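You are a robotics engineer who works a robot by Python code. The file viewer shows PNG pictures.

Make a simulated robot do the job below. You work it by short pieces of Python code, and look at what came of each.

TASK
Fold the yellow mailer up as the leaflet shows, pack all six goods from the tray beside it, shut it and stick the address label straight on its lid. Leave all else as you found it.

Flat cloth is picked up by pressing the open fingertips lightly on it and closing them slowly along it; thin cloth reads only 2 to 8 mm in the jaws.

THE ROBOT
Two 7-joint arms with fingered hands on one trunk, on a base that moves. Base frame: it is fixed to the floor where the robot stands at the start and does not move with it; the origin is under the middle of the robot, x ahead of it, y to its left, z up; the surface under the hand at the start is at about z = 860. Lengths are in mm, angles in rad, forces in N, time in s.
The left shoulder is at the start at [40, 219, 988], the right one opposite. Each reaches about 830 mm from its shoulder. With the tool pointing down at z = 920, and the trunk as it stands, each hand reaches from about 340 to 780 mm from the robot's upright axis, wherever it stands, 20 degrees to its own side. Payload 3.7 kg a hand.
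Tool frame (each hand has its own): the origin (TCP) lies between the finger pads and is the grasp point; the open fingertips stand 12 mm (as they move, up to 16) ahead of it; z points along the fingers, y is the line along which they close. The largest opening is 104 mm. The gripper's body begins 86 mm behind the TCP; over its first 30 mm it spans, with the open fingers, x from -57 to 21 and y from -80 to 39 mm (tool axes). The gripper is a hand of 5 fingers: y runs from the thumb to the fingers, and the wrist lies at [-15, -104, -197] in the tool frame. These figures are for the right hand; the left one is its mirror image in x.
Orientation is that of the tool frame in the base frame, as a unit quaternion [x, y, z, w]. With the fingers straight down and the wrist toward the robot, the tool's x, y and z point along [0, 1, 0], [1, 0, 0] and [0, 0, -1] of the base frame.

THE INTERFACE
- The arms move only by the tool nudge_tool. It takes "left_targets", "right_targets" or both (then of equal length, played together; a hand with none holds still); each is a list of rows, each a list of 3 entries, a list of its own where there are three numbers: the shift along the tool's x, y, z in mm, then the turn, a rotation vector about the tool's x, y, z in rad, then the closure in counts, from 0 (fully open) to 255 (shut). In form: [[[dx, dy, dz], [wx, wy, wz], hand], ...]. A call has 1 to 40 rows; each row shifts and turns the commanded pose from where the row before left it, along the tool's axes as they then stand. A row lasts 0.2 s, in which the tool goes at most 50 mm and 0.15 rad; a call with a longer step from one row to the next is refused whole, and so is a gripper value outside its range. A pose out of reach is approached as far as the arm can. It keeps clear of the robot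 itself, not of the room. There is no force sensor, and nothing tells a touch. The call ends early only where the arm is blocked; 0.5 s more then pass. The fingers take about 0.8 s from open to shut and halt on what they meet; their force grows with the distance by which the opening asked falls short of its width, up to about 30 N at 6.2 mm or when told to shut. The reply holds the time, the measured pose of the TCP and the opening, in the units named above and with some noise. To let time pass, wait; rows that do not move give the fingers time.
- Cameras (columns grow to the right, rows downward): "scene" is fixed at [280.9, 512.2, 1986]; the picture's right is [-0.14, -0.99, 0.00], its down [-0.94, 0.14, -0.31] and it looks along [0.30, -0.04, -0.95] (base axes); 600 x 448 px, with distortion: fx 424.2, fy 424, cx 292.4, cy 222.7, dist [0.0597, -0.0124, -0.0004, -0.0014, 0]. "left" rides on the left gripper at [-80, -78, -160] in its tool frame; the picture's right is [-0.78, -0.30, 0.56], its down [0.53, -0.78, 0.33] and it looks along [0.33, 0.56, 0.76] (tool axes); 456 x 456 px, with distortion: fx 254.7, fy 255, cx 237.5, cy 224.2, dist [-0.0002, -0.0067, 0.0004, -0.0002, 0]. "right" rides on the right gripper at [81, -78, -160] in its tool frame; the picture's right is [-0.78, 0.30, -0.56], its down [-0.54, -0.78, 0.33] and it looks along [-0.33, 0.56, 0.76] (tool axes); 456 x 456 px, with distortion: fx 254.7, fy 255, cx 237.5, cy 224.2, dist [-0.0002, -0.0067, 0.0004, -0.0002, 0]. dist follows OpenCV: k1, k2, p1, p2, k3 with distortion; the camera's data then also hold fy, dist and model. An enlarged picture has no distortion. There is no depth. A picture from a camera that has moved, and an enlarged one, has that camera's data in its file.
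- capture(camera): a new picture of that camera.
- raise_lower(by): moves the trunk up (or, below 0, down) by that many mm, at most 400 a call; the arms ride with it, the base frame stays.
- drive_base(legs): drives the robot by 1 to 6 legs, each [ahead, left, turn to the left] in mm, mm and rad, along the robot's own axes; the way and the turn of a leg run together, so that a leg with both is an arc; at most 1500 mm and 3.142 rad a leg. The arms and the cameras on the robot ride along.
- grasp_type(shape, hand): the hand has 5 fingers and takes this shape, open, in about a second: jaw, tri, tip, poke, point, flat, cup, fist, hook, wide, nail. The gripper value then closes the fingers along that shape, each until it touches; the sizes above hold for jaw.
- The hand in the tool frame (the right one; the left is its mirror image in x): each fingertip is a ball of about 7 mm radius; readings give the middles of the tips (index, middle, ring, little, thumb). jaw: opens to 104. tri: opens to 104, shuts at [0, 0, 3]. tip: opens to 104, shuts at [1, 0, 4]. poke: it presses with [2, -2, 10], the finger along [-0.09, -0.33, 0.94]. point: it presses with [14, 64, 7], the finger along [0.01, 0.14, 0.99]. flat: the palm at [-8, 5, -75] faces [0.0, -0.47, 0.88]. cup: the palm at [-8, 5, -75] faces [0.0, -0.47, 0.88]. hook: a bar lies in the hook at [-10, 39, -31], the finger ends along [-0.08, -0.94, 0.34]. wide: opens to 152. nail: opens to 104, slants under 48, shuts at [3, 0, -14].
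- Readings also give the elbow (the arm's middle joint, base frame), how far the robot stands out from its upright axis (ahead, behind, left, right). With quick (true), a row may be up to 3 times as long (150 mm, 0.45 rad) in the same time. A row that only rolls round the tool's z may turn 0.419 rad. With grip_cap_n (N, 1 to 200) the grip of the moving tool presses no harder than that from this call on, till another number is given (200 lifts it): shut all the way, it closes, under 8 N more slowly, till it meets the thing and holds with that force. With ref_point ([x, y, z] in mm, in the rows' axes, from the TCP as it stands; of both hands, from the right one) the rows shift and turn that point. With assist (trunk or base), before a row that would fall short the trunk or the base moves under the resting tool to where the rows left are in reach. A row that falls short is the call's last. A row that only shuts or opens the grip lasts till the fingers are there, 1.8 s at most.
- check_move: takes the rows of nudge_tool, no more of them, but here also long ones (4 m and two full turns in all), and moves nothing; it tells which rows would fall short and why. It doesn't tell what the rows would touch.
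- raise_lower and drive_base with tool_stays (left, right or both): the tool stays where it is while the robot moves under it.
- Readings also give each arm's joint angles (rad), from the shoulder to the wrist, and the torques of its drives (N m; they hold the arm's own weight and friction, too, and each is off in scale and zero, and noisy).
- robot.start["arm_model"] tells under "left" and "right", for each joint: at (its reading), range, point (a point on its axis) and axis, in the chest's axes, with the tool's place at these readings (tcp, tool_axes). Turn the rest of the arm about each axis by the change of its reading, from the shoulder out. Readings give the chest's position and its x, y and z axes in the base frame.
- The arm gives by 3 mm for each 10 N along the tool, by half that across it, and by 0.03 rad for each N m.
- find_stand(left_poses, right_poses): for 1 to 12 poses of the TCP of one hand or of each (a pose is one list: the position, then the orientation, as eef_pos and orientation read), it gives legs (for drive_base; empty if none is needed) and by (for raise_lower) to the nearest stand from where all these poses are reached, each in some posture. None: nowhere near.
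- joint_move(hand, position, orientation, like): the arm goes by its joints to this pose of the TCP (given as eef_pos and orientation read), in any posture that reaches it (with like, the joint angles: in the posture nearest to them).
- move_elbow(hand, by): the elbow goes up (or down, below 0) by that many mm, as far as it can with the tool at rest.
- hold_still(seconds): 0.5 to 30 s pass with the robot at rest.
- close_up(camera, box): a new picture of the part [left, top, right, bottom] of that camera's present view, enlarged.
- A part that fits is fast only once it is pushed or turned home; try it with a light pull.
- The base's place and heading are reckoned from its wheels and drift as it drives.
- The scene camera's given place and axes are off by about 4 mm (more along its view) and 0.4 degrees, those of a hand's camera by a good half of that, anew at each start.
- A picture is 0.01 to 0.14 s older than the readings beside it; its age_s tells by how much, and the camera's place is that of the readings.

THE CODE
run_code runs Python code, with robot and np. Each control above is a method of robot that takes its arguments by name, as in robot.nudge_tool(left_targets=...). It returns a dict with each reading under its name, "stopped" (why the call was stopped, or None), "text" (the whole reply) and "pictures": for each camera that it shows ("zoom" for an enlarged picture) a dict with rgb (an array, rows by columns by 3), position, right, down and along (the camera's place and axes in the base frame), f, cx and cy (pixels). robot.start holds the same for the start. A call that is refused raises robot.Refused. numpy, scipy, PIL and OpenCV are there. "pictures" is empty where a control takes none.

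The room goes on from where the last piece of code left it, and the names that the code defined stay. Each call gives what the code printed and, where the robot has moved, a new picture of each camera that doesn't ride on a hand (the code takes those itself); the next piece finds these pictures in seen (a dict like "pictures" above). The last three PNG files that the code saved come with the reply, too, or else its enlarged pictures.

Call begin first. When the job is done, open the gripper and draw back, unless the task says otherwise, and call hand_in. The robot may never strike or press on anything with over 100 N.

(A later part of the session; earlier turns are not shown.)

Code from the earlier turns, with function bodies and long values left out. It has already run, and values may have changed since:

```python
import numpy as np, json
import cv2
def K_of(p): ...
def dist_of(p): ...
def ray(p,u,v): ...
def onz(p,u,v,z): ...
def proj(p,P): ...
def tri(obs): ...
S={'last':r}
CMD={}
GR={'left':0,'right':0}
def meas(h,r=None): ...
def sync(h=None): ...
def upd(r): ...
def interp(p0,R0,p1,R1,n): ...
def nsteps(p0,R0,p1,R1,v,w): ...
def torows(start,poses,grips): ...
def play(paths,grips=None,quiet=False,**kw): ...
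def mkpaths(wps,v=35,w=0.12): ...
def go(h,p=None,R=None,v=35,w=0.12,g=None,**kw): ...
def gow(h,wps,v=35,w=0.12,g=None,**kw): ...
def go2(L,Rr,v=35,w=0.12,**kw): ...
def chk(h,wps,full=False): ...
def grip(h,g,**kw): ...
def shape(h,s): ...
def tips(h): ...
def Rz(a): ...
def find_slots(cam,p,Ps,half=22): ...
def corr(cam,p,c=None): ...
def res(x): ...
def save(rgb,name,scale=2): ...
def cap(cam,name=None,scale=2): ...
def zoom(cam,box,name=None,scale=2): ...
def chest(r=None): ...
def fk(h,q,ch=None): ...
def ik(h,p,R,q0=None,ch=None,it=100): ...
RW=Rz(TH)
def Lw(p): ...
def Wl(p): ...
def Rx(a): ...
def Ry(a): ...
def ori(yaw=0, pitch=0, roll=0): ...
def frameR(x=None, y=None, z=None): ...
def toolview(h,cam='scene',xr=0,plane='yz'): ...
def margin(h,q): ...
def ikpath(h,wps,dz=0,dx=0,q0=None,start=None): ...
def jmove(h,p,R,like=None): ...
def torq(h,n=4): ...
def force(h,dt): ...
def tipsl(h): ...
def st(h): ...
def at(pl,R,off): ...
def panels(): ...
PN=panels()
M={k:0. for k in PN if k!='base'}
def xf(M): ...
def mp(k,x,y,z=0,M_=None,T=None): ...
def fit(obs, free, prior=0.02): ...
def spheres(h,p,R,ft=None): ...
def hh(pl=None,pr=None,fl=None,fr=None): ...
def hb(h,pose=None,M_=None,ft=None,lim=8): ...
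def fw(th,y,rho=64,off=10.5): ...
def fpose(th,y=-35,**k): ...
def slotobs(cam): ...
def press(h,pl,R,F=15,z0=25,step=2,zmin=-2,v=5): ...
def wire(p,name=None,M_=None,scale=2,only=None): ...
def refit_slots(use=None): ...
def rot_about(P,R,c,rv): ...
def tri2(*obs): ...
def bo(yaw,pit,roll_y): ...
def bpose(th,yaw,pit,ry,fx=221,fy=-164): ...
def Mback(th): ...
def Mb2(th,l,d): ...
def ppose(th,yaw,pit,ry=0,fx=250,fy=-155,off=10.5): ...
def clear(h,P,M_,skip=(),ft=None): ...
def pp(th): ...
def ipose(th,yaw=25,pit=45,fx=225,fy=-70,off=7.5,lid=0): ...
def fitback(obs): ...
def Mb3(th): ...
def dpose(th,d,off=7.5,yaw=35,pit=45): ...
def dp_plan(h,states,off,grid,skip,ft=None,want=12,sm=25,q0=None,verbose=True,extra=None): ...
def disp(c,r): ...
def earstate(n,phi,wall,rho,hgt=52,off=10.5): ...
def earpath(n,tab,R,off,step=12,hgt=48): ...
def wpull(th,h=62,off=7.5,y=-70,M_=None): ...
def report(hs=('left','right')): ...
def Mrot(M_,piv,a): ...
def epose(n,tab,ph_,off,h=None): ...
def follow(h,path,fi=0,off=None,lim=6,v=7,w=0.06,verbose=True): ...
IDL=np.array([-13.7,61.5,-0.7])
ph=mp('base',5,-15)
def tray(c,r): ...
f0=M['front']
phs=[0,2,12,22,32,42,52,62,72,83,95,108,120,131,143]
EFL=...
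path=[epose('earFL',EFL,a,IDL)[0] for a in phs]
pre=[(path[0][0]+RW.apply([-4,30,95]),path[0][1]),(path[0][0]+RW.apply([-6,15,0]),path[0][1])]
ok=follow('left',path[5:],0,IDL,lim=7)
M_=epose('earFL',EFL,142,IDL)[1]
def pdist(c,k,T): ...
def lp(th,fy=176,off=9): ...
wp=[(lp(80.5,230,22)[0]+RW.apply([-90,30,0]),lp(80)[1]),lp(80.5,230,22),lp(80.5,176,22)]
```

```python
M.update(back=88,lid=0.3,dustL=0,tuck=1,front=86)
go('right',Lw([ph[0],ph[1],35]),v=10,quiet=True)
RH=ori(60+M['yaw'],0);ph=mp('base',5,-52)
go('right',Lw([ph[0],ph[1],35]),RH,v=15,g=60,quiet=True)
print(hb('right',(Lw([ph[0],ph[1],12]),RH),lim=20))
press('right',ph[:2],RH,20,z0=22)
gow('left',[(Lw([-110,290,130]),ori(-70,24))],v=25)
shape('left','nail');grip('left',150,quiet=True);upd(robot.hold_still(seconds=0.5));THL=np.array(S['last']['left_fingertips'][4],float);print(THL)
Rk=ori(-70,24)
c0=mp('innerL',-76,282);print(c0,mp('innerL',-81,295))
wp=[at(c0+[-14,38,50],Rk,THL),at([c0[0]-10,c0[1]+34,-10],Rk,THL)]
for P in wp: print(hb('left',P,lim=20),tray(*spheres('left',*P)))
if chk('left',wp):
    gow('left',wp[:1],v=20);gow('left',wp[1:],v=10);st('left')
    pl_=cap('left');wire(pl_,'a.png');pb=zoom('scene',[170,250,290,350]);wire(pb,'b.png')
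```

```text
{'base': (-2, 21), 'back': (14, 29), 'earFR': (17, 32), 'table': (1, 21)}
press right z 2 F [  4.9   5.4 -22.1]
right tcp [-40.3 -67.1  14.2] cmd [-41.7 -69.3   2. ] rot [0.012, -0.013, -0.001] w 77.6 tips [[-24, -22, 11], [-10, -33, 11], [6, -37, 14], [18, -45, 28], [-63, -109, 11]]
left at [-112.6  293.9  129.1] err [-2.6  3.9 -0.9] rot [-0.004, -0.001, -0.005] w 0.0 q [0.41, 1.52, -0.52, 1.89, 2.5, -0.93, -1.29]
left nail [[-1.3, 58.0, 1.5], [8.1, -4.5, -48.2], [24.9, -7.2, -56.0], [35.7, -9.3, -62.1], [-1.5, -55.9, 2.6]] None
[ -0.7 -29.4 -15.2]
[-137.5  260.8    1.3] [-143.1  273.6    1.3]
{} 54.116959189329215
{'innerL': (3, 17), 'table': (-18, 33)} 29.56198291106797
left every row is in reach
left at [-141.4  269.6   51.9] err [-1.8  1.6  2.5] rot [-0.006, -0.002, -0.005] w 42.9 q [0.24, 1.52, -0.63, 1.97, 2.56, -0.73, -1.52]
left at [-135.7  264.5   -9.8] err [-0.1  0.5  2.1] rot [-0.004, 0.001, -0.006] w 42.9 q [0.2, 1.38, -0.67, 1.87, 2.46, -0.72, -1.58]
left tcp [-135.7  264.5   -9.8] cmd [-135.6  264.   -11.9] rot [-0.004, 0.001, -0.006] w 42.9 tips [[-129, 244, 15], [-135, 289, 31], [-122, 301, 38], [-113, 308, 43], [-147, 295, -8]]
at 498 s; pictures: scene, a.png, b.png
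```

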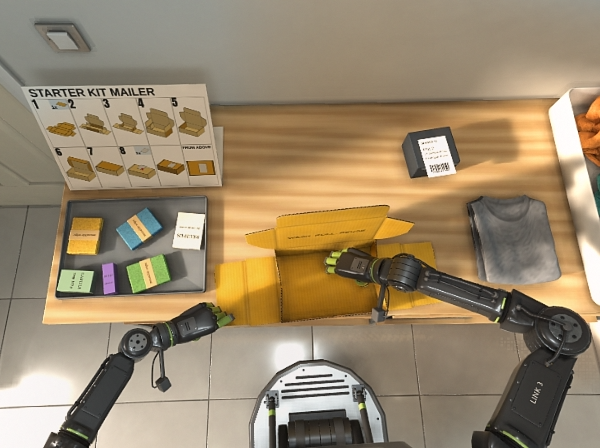

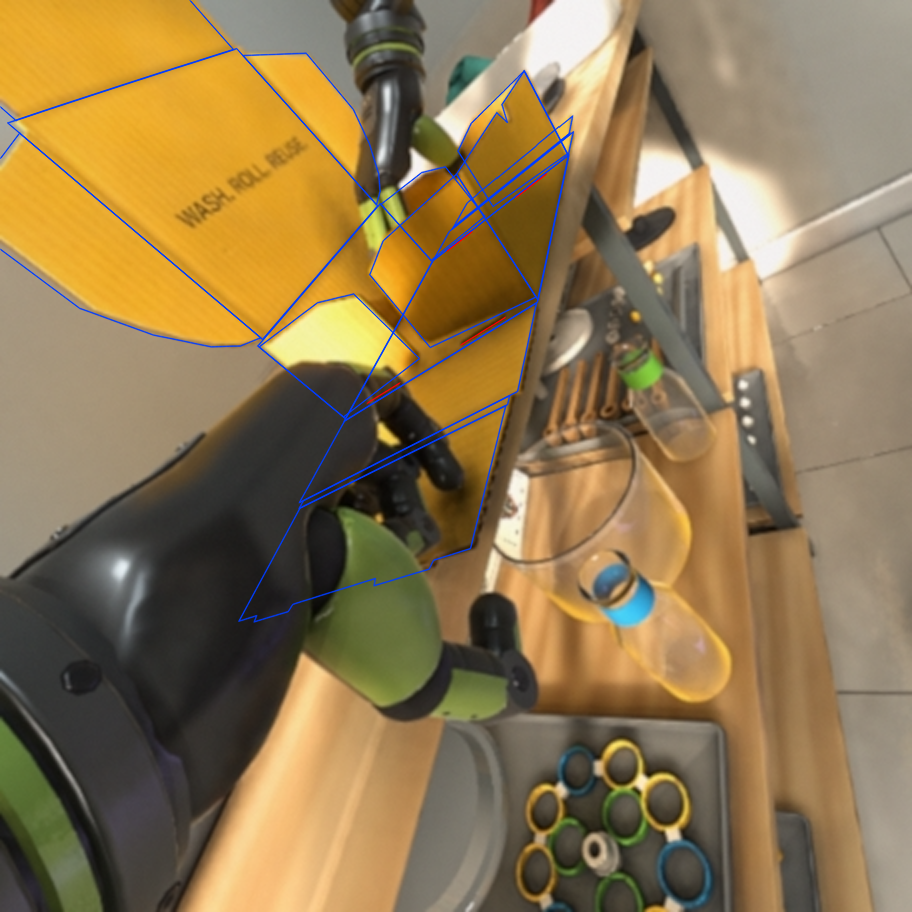

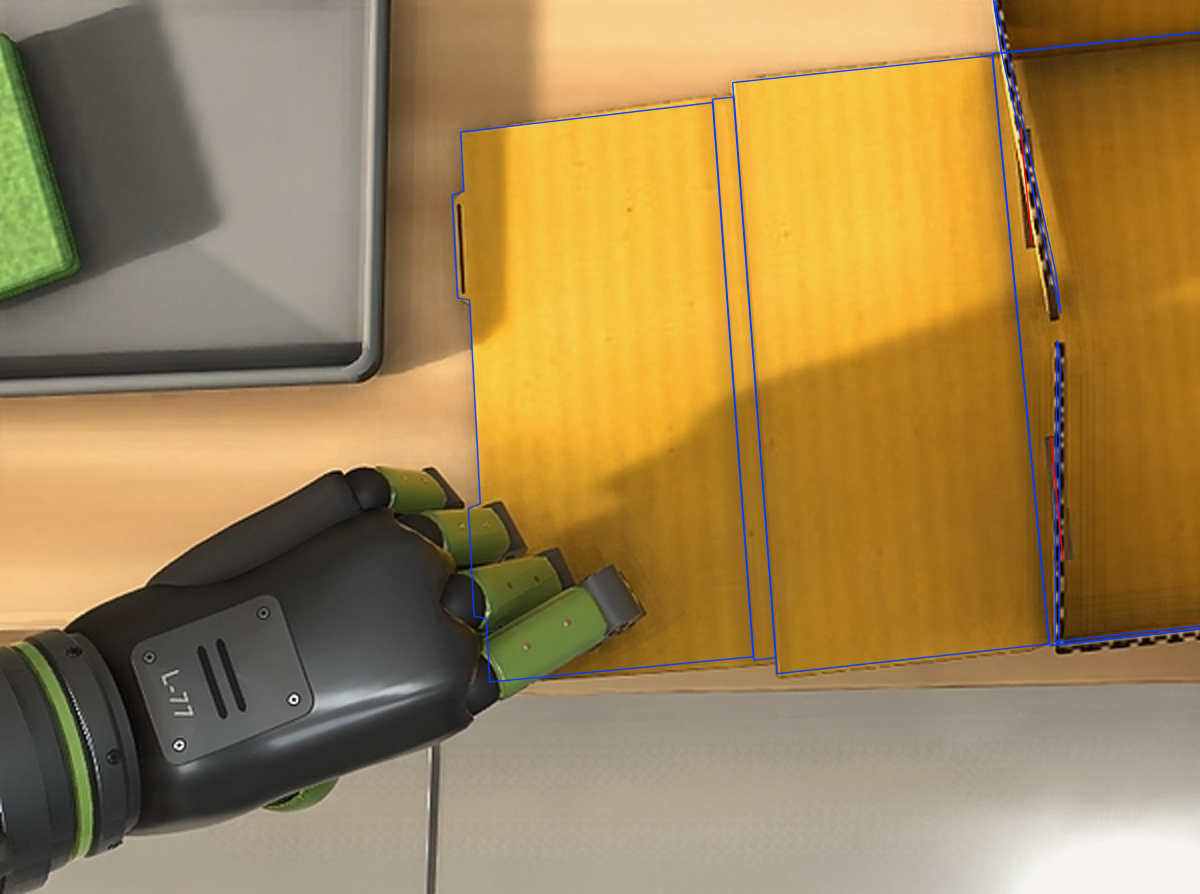

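```python
gow('left',[at([-139,263,-11],Rk,THL)],v=6);st('left')
def sidestate(n,a,b): return dict(M,**{'side'+n:a,'strip'+n:b/2,'inner'+n:b/2})
def spt(n,a,b,fx,fy,off=9): return mp('inner'+n,fx,fy*(1 if n=='L' else -1),-off,M_=sidestate(n,a,b))
wp=[at(spt('L',4,2,-77,283),Rk,THL),at(spt('L',9,4,-75,283),Rk,THL),at(spt('L',12,6,-62,282),ori(-75,24),THL),at(spt('L',16,8,-48,281),ori(-82,24),THL)]
follow('left',wp,4,THL,v=5)
M_=sidestate('L',16,8);pl_=cap('left');wire(pl_,'a.png',M_);pr_=cap('right');wire(pr_,'b.png',M_)
print(Wl(S['last']['left_elbow']))
```

```text
left at [-128.3  232.6  -12.4] err [-1.3  0.4  0.5] rot [-0.004, 0.001, -0.006] w 42.9 q [0.32, 1.31, -0.78, 1.91, 2.33, -0.66, -1.44]
left tcp [-128.3  232.6  -12.4] cmd [-127.   232.2  -12.9] rot [-0.004, 0.001, -0.006] w 42.9 tips [[-122, 212, 12], [-128, 257, 28], [-115, 269, 36], [-106, 276, 41], [-140, 263, -11]]
   [-138.6  262.1    5.1] lag [-1.2  0.4  0.3]
   [-136.6  261.1   20.5] lag [-3.4  1.1  1.1]
   [-123.5  259.2   30.2] lag [-2.4  0.5  1.1]
   [-109.3  255.9   42.2] lag [-1.   0.9 -0.4]
[-383.3  515.7  208.3]
at 505 s; pictures: scene, a.png, b.png
```

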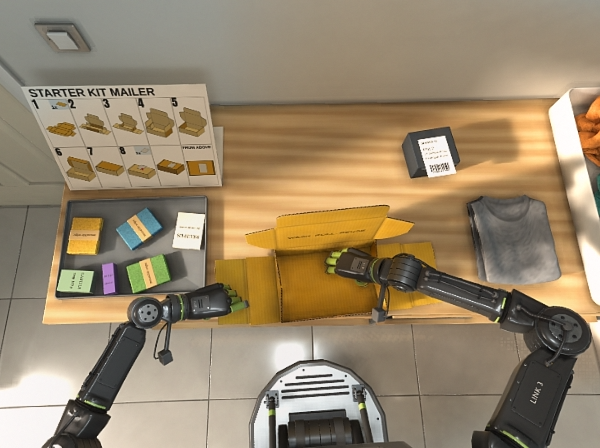

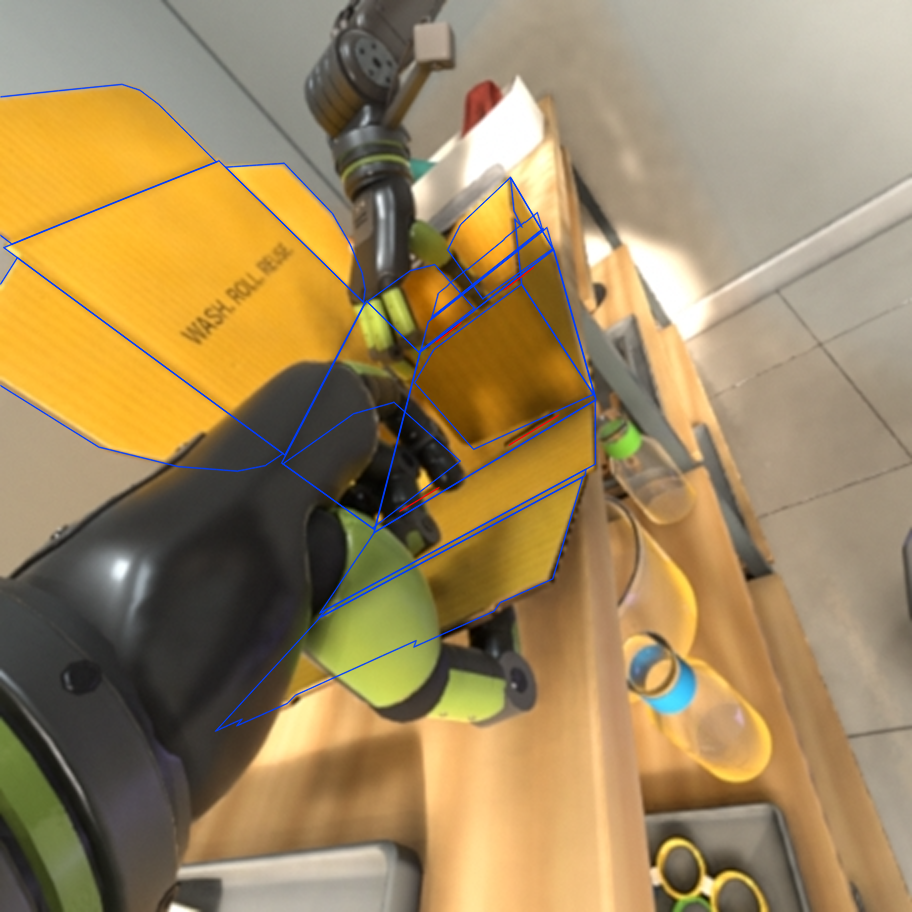

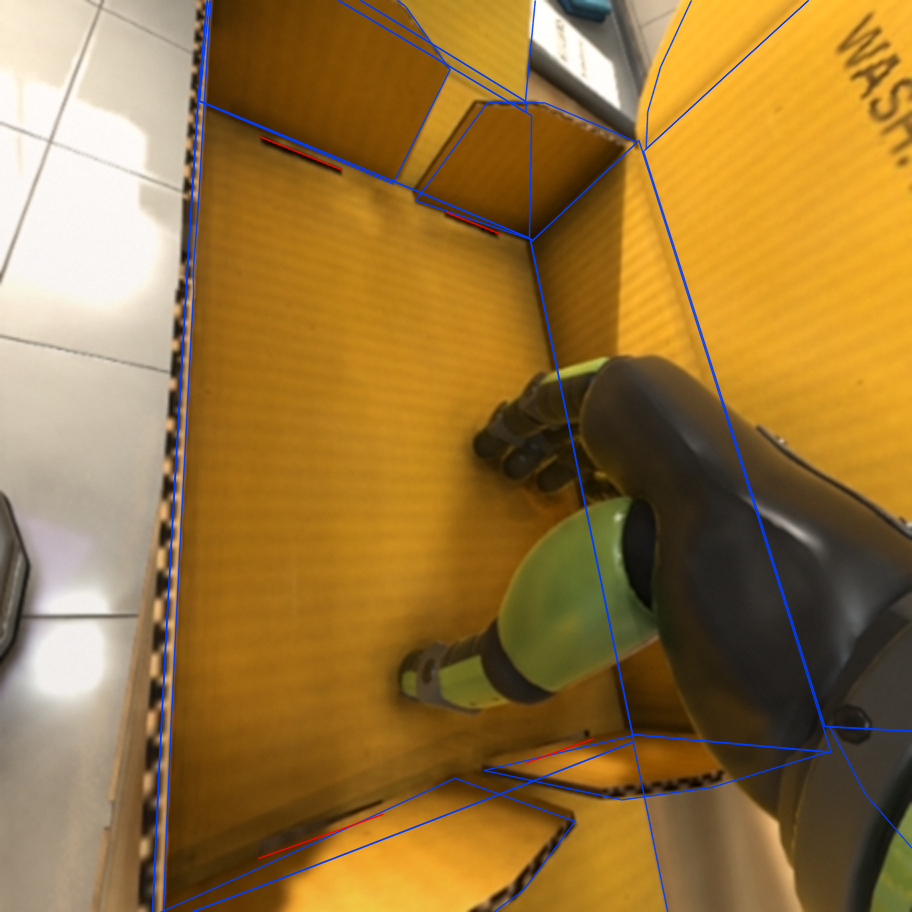

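```python
def sideori(n,pit,dy=0): return bo((-90+dy) if n=='L' else (90-dy),pit,0)
tab=[(24,10,-40,281,24),(34,12,-34,281,22),(46,14,-30,281,20),(58,15,-28,281,17),(70,16,-28,281,14),(80,16,-28,281,12),(88,16,-28,281,10)]
wp=[at(spt('L',a,b,fx,fy),sideori('L',pit,4),THL) for a,b,fx,fy,pit in tab]
for t,P in zip(tab,wp): print(t,hb('left',P,sidestate('L',*t[:2])),hh(pl=P))
if chk('left',wp):
    follow('left',wp[:4],4,THL,v=8)
    M_=sidestate('L',58,15);wire(cap('right'),'c.png',M_)
    follow('left',wp[4:],4,THL,v=8)
    M_=sidestate('L',88,16);pl_=cap('left');wire(pl_,'a.png',M_);pb=zoom('scene',[215,180,415,340]);wire(pb,'b.png',M_)
```

```text
(24, 10, -40, 281, 24) {'innerL': (0, 33)} (213, 16, 15)
(34, 12, -34, 281, 22) {'innerL': (0, 33)} (203, 16, 14)
(46, 14, -30, 281, 20) {'innerL': (0, 33)} (187, 16, 6)
(58, 15, -28, 281, 17) {'innerL': (0, 33)} (166, 16, 6)
(70, 16, -28, 281, 14) {'innerL': (0, 33)} (144, 16, 6)
(80, 16, -28, 281, 12) {'innerL': (0, 33)} (125, 16, 6)
(88, 16, -28, 281, 10) {'innerL': (0, 33)} (108, 17, 6)
left every row is in reach
   [-101.   248.2   63.7] lag [-2.1  0.9  0.2]
   [-94.3 234.3  87.8] lag [-2.1  2.2 -0.9]
   [-89.3 212.1 112.3] lag [-1.4 -0.6  0.2]
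   [-86.2 185.9 130.6] lag [-3.5  3.2  1.4]
   [-84.8 156.4 142.8] lag [-2.8  2.  -0.1]
   [-83.7 131.2 147.9] lag [-5.1  0.6  0.3]
   [-82.8 110.7 148.8] lag [-4.4  0.5 -1.1]
at 514 s; pictures: scene, c.png, a.png, b.png
```

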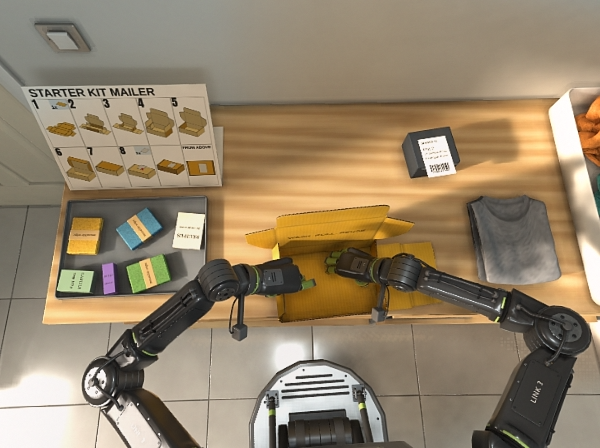

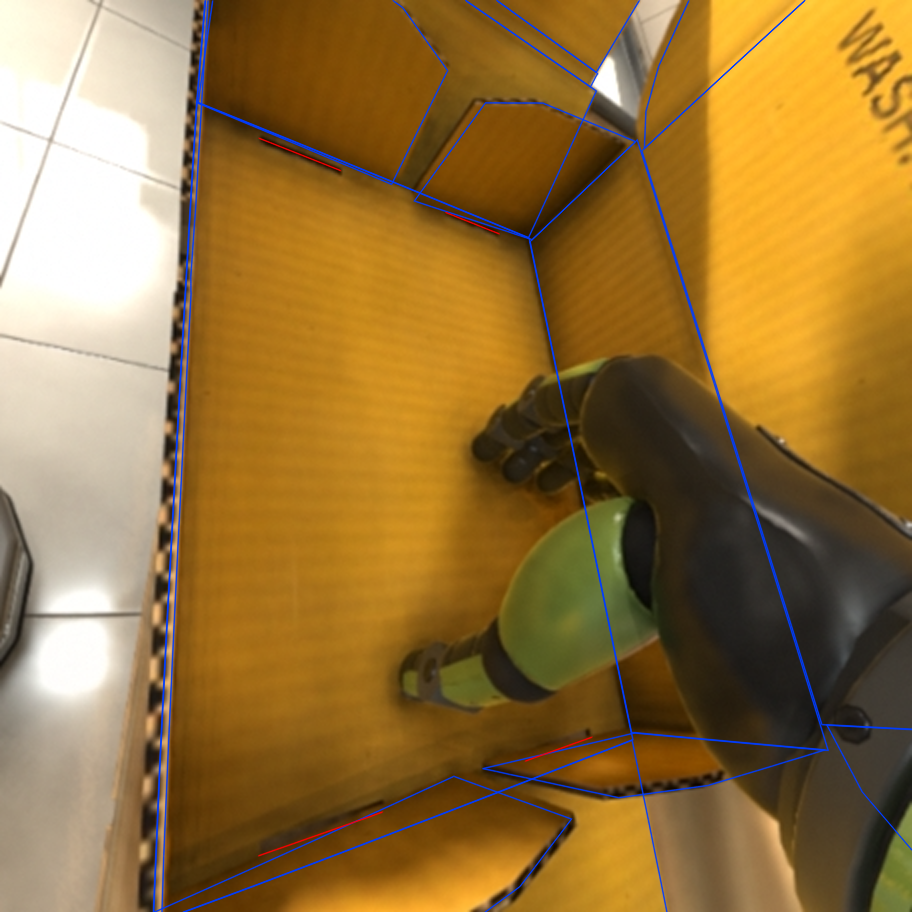

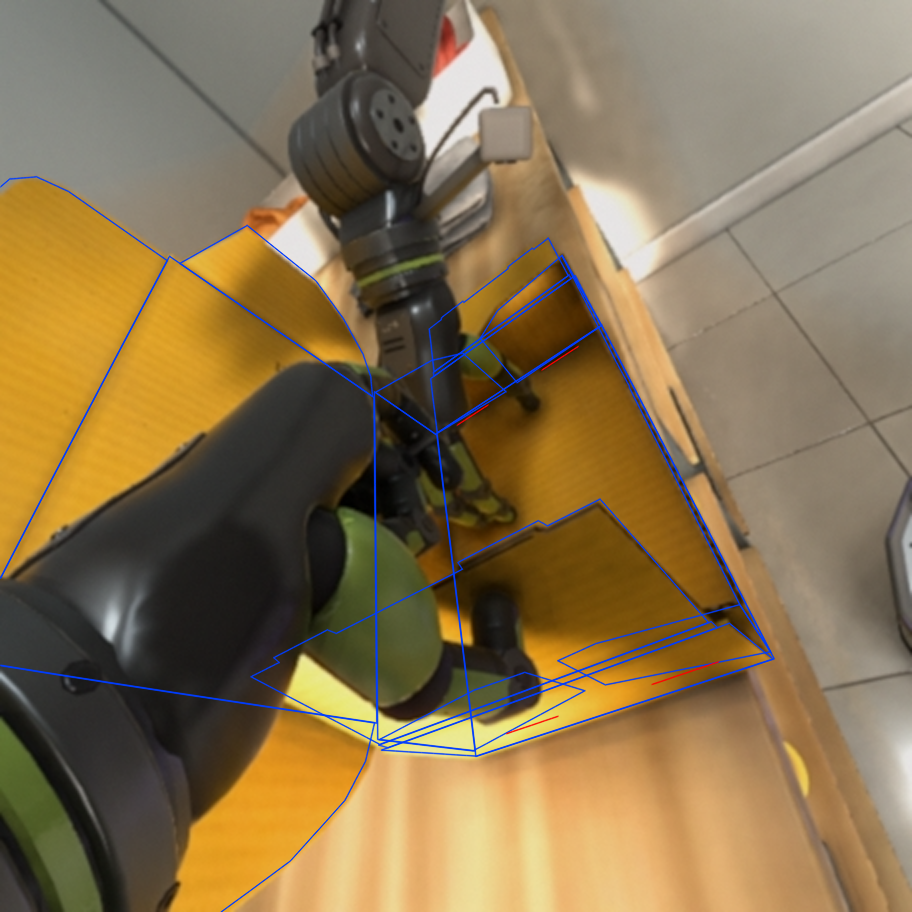

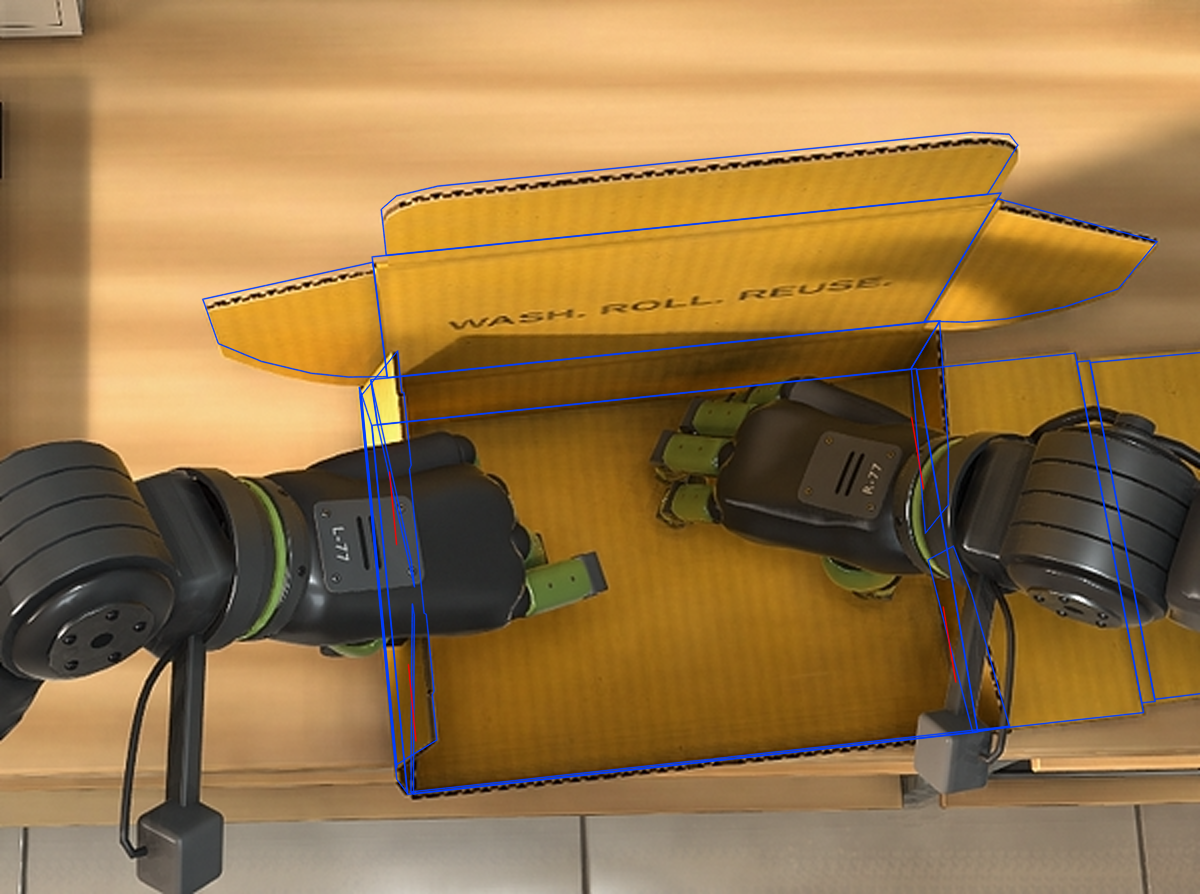

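```python
tab=[(78,12,-28,281,12),(66,8,-28,281,15),(54,5,-28,281,18),(42,3,-28,281,20)]
wp=[at(spt('L',a,b,fx,fy),sideori('L',pit,4),THL) for a,b,fx,fy,pit in tab]
gow('left',wp,v=9)
M.update(sidestate('L',52,4))
pl_=cap('left');wire(pl_,'a.png');pb=zoom('scene',[215,180,415,340]);wire(pb,'b.png')
```

```text
left at [-84.9 197.6  92.5] err [-1.3  1.9  0.8] rot [0.001, -0.001, -0.0] w 42.6 q [0.78, 1.11, -0.79, 1.83, 2.09, -1.1, -1.04]
at 518 s; pictures: scene, a.png, b.png
```

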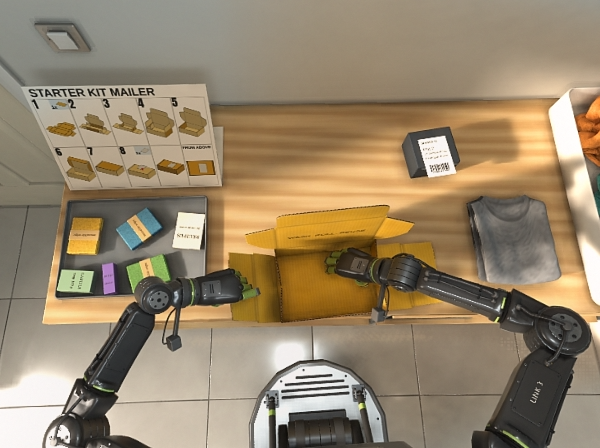

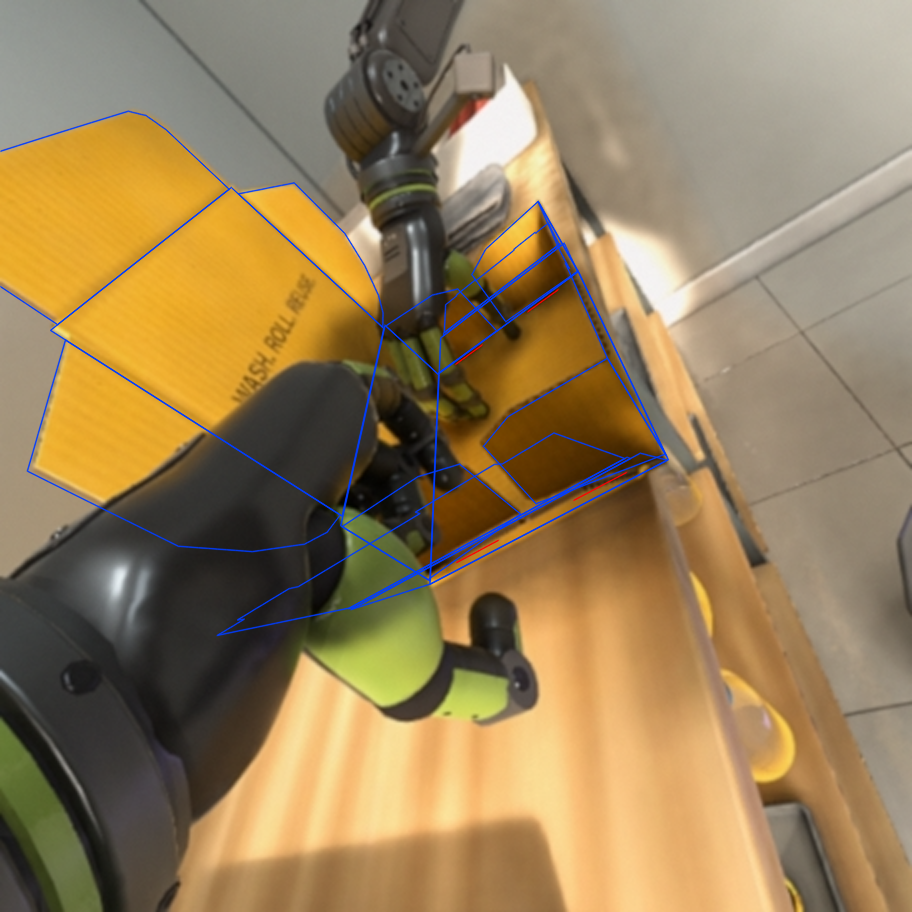

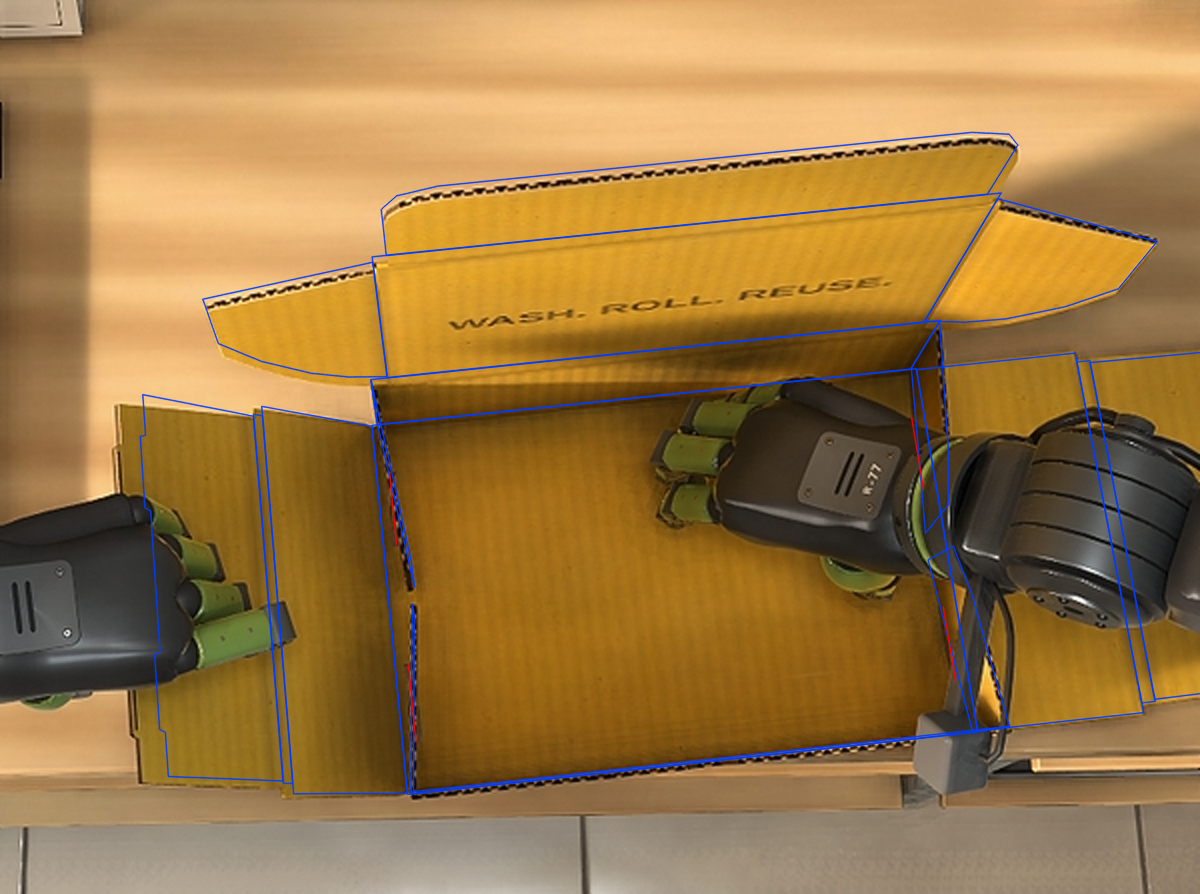

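```python
M.update(sidestate('L',50,-1))
p,R=CMD['left']
gow('left',[(p+RW.apply([0,36,42]),R),(p+RW.apply([0,110,60]),bo(-90,40,0))],v=20)
shape('left','jaw')
def jawtips(h,w):
    s=1 if h=='right' else -1;y=w/2+7
    return np.array([[6*s,y,3.5],[-11*s,y,3.5],[-27.5*s,y+1,0],[-42.5*s,y+2,-12-7*max(0,w-50)/54],[0,-y,3]])
def rollpose(n,a,b,fy,T=None,pit=None,w=None,fx=-14,off=9):
    s=1 if n=='L' else -1;M_=sidestate(n,a,b)
    Mloc=dict(M_,x=0,y=0,yaw=0)
    F=mp('inner'+n,fx,s*fy,-off,M_=Mloc)
    if T is not None:
        dy=T[0]-s*F[1];dz=F[2]-T[1];w=np.hypot(dy,dz)-14;pit=np.degrees(np.arctan2(dz,dy))
    R=sideori(n,pit);Fw=mp('inner'+n,fx,s*fy,-off,M_=M_)
    return at(Fw,R,np.array([0,w/2+7,3.5])),w,pit,M_
ROLL=[(50,-1,285,None,55,40,26),(50,-1,285,None,55,40,11),(60,6,284,None,55,40,10),(70,11,283,None,55,40,9),(80,14,282,None,54,48,9),(89,16,281,None,52,56,9),
(90,30,281,None,48,66,9),(90,45,281,(160,76),None,None,9),(90,58,281,(153,72),None,None,9),(90,70,281,(147,68),None,None,9),(90,80,281,(144,64),None,None,9),(90,90,281,(143,60),None,None,9),
(90,102,281,(143,56),None,None,9),(90,115,280,(143,52),None,None,9),(90,128,278,(143,48),None,None,9),(90,140,274,(143,44),None,None,9),(90,150,271,(143,41),None,None,9),(90,160,268,(143,38),None,None,9),(90,170,266,(143,36),None,None,9)]
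def rollplan(n):
    return [rollpose(n,a,b,fy,T,pit,w,off=off) for a,b,fy,T,pit,w,off in ROLL]
RP=rollplan('L')
for t,(P,w,pit,M_) in zip(ROLL,RP):
    ft=jawtips('left',w);print(t[:2],'w %.0f pit %.0f'%(w,pit),hb('left',P,M_,ft=ft,lim=4),hh(pl=P,fl=ft),round(tray(*spheres('left',*P,ft))))
chk('left',[x[0] for x in RP])
```

```text
left at [-84.7 306.5 151.9] err [-1.1  0.8  0.2] rot [-0.006, -0.008, -0.003] w 42.6 q [0.66, 1.2, -0.59, 1.44, 2.61, -1.47, -1.48]
left jaw [[-5.9, 55.3, 3.9], [10.9, 52.7, 3.4], [28.9, 51.2, 2.3], [43.0, 48.7, -15.0], [-0.1, -59.0, 2.8]] None
(50, -1) w 40 pit 55 {} (251, 21, 15) 9
(50, -1) w 40 pit 55 {'innerL': (2, 25)} (242, 21, 15) 20
(60, 6) w 40 pit 55 {'innerL': (1, 21)} (221, 21, 14) 41
(70, 11) w 40 pit 55 {'innerL': (0, 17)} (197, 21, 14) 54
(80, 14) w 48 pit 54 {'innerL': (0, 21)} (171, 21, 6) 60
(89, 16) w 56 pit 52 {'innerL': (0, 21)} (148, 21, 6) 65
(90, 30) w 66 pit 48 {'innerL': (0, 17)} (130, 21, 6) 74
(90, 45) w 75 pit 42 {'innerL': (0, 17)} (113, 21, 6) 87
(90, 58) w 75 pit 38 {'innerL': (0, 21)} (99, 21, 6) 97
(90, 70) w 72 pit 33 {'innerL': (0, 21)} (88, 21, 6) 106
(90, 80) w 70 pit 29 {'sideL': (1, 33), 'innerL': (0, 17)} (81, 21, 6) 114
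(90, 90) w 69 pit 24 {'sideL': (0, 33), 'innerL': (0, 17)} (74, 25, 14) 123
(90, 102) w 66 pit 17 {'sideL': (0, 33), 'innerL': (0, 17)} (68, 25, 14) 137
(90, 115) w 61 pit 11 {'sideL': (0, 33), 'innerL': (0, 17)} (66, 25, 15) 145
(90, 128) w 53 pit 5 {'sideL': (0, 33), 'innerL': (0, 17)} (67, 24, 14) 146
(90, 140) w 43 pit 2 {'sideL': (0, 33), 'innerL': (0, 21)} (70, 24, 15) 144
(90, 150) w 35 pit 0 {'sideL': (0, 33), 'innerL': (0, 21)} (74, 24, 15) 143
(90, 160) w 27 pit 0 {'sideL': (0, 33), 'innerL': (0, 17)} (80, 24, 15) 140
(90, 170) w 19 pit -0 {'earBL': (3, 25), 'sideL': (0, 33), 'innerL': (0, 17)} (85, 23, 15) 139
left every row is in reach
at 521 s; pictures: scene
```

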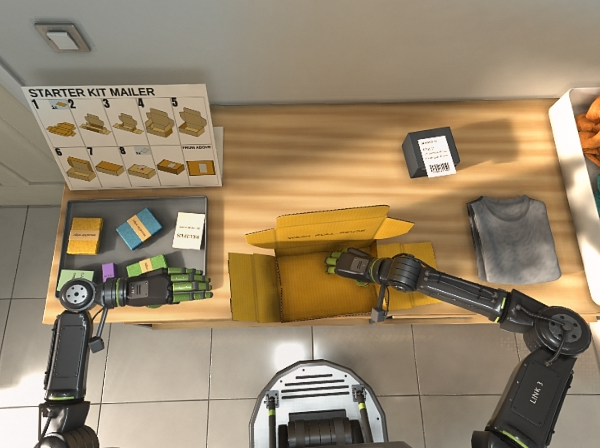

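```python
def g_of(w): return int(round(255*(1-w/104)))
def rollrun(h,items,v=7):
    for P,w,pit,M_ in items:
        g=g_of(w)
        if abs(g-GR[h])<9: g=GR[h]
        path=mkpaths({h:[P]},v,0.05)
        if not play(path,{h:g},quiet=True): return False
        p,R=meas(h);print('a,b',M_['side'+h[0].upper()],2*M_['strip'+h[0].upper()],'err',RW.inv().apply(p-P[0]),'w',S['last'][h+'_width'],round(104*(1-g/255)))
    return True
P0=RP[0][0]
grip('left',g_of(40),quiet=True,grip_cap_n=25)
gow('left',[(P0[0]+RW.apply([0,30,25]),P0[1]),P0],v=20)
rollrun('left',RP[1:12])
M_=RP[11][3];pl_=cap('left');wire(pl_,'a.png',M_);pb=zoom('scene',[215,180,415,340]);wire(pb,'b.png',M_);pr_=cap('right');wire(pr_,'c.png',M_)
```

```text
left at [-76.8 252.7  80. ] err [-1.7  1.2  0.8] rot [-0.003, -0.001, -0.004] w 40.1 q [0.4, 0.87, -0.35, 1.32, 2.53, -1.51, -1.59]
a,b 50 -1.0 err [-3.5  2.  -1.2] w 40.1 40
a,b 60 6.0 err [-1.5 -1.   1.6] w 39.8 40
a,b 70 11.0 err [-2.2  0.5  2.3] w 39.4 40
a,b 80 14.0 err [-2.7  0.5  2.3] w 49.1 48
a,b 89 16.0 err [-0.6  0.3  2. ] w 56.4 56
a,b 90 30.0 err [-2.3  0.9  0.9] w 64.9 66
a,b 90 45.0 err [-1.8  1.2  2.4] w 75.7 75
a,b 90 58.0 err [-1.9  2.1  2.5] w 74.5 75
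a,b 90 70.0 err [-3.  -0.3  3.7] w 75.3 75
a,b 90 80.0 err [-2.8  5.1  1.7] w 50.2 70
a,b 90 90.0 err [-2.4  2.   2.4] w 57.6 70
at 536 s; pictures: scene, a.png, b.png, c.png
```

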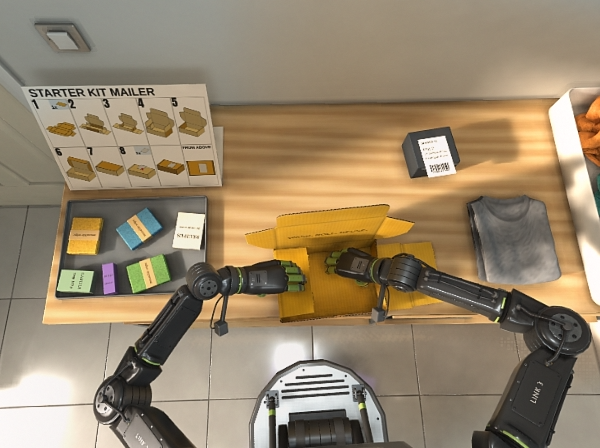

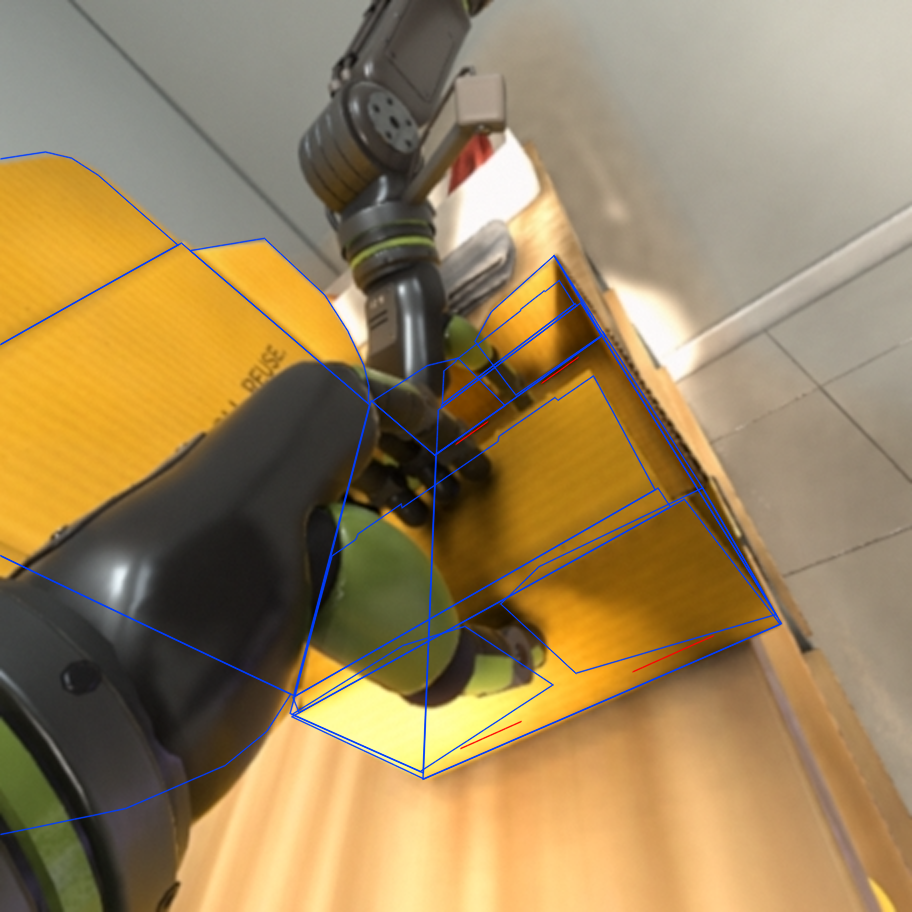

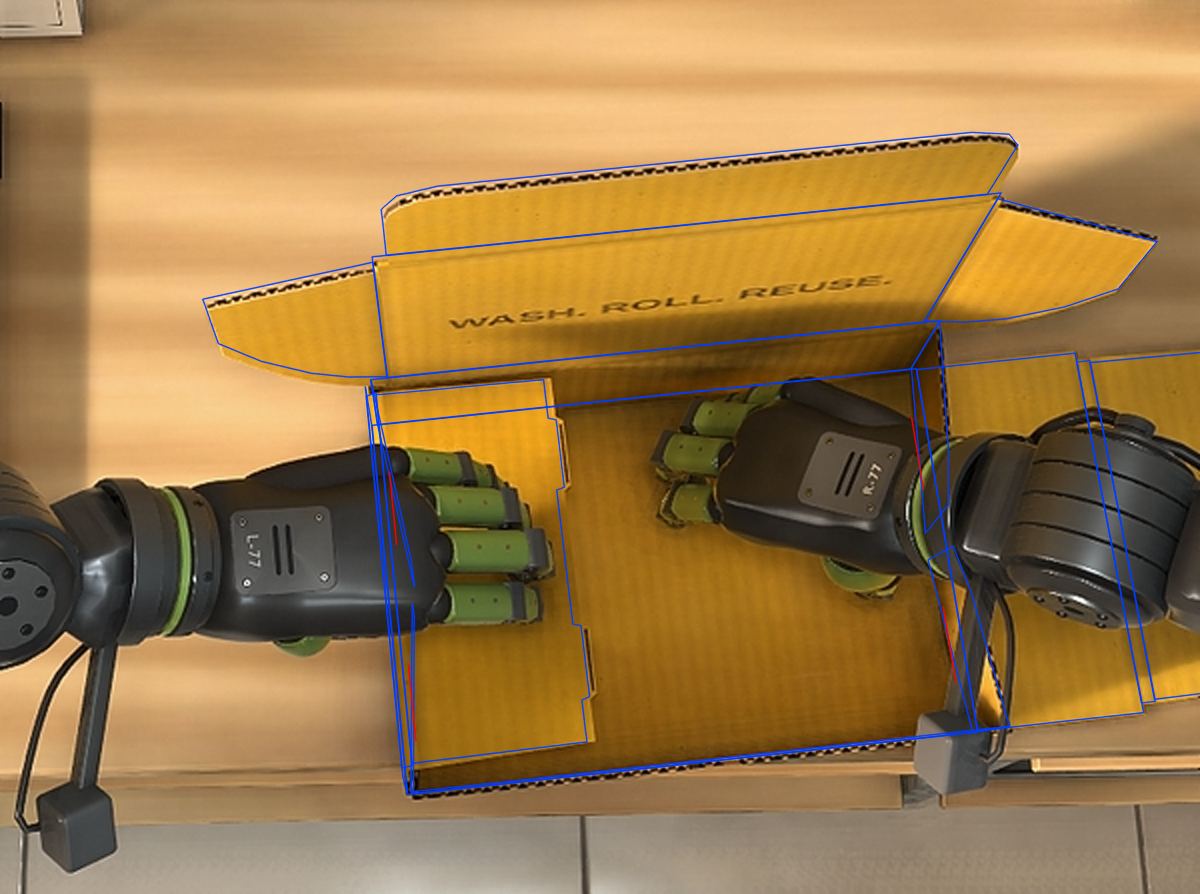

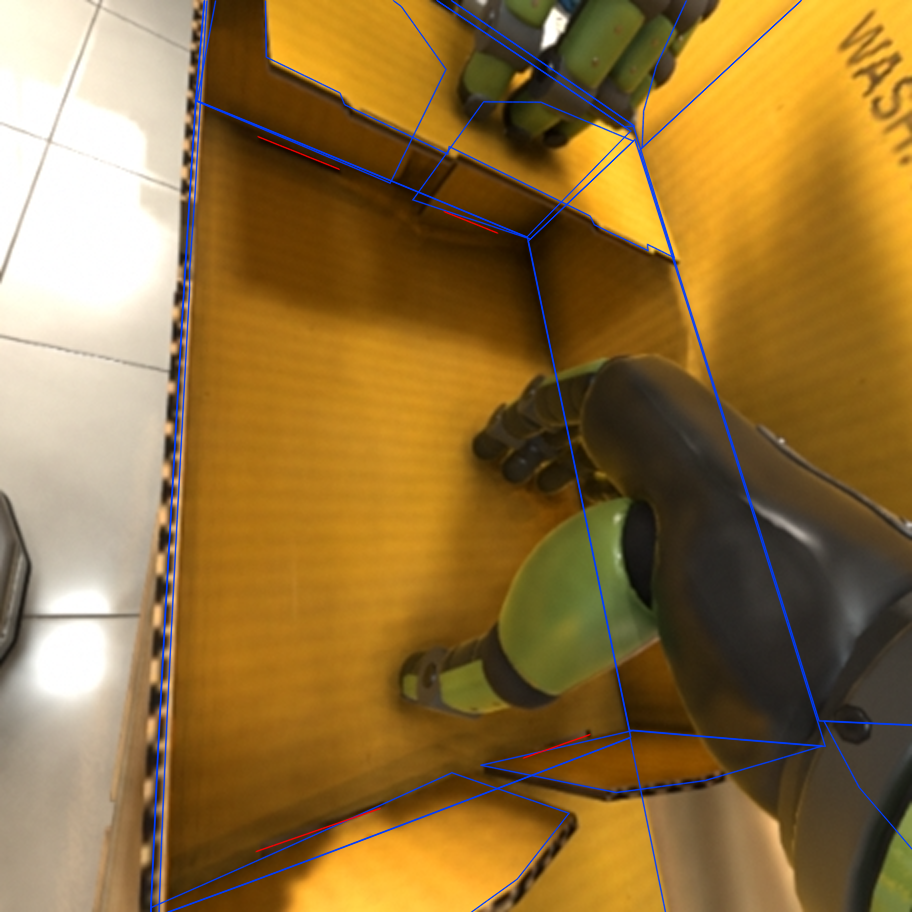

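```python
st('left')
rollrun('left',RP[12:17])
st('left')
M_=RP[16][3];pl_=cap('left');wire(pl_,'a.png',M_);pb=zoom('scene',[215,180,415,340]);wire(pb,'b.png',M_);pr_=cap('right');wire(pr_,'c.png',M_)
```

```text
left tcp [-70.2  90.3  82.4] cmd [-67.8  88.3  80. ] rot [-0.005, -0.003, 0.001] w 57.6 tips [[-74, 55, 94], [-58, 57, 95], [-42, 63, 95], [-26, 65, 108], [-71, 122, 64]]
a,b 90 102.0 err [-2.1 -0.1  2.1] w 65.9 66
a,b 90 115.0 err [-3.1 -2.5  2.7] w 61.4 61
a,b 90 128.0 err [-1.8  0.7  2.7] w 47.5 53
a,b 90 140.0 err [-2.   0.1  2.9] w 39.4 44
a,b 90 150.0 err [-2.2  1.9  4.1] w 33.4 35
left tcp [-70.5 102.   48.7] cmd [-68.3 100.1  44.6] rot [0.001, -0.0, -0.001] w 33.4 tips [[-76, 82, 46], [-59, 81, 45], [-42, 82, 50], [-27, 81, 61], [-71, 121, 48]]
at 541 s; pictures: scene, a.png, b.png, c.png
```

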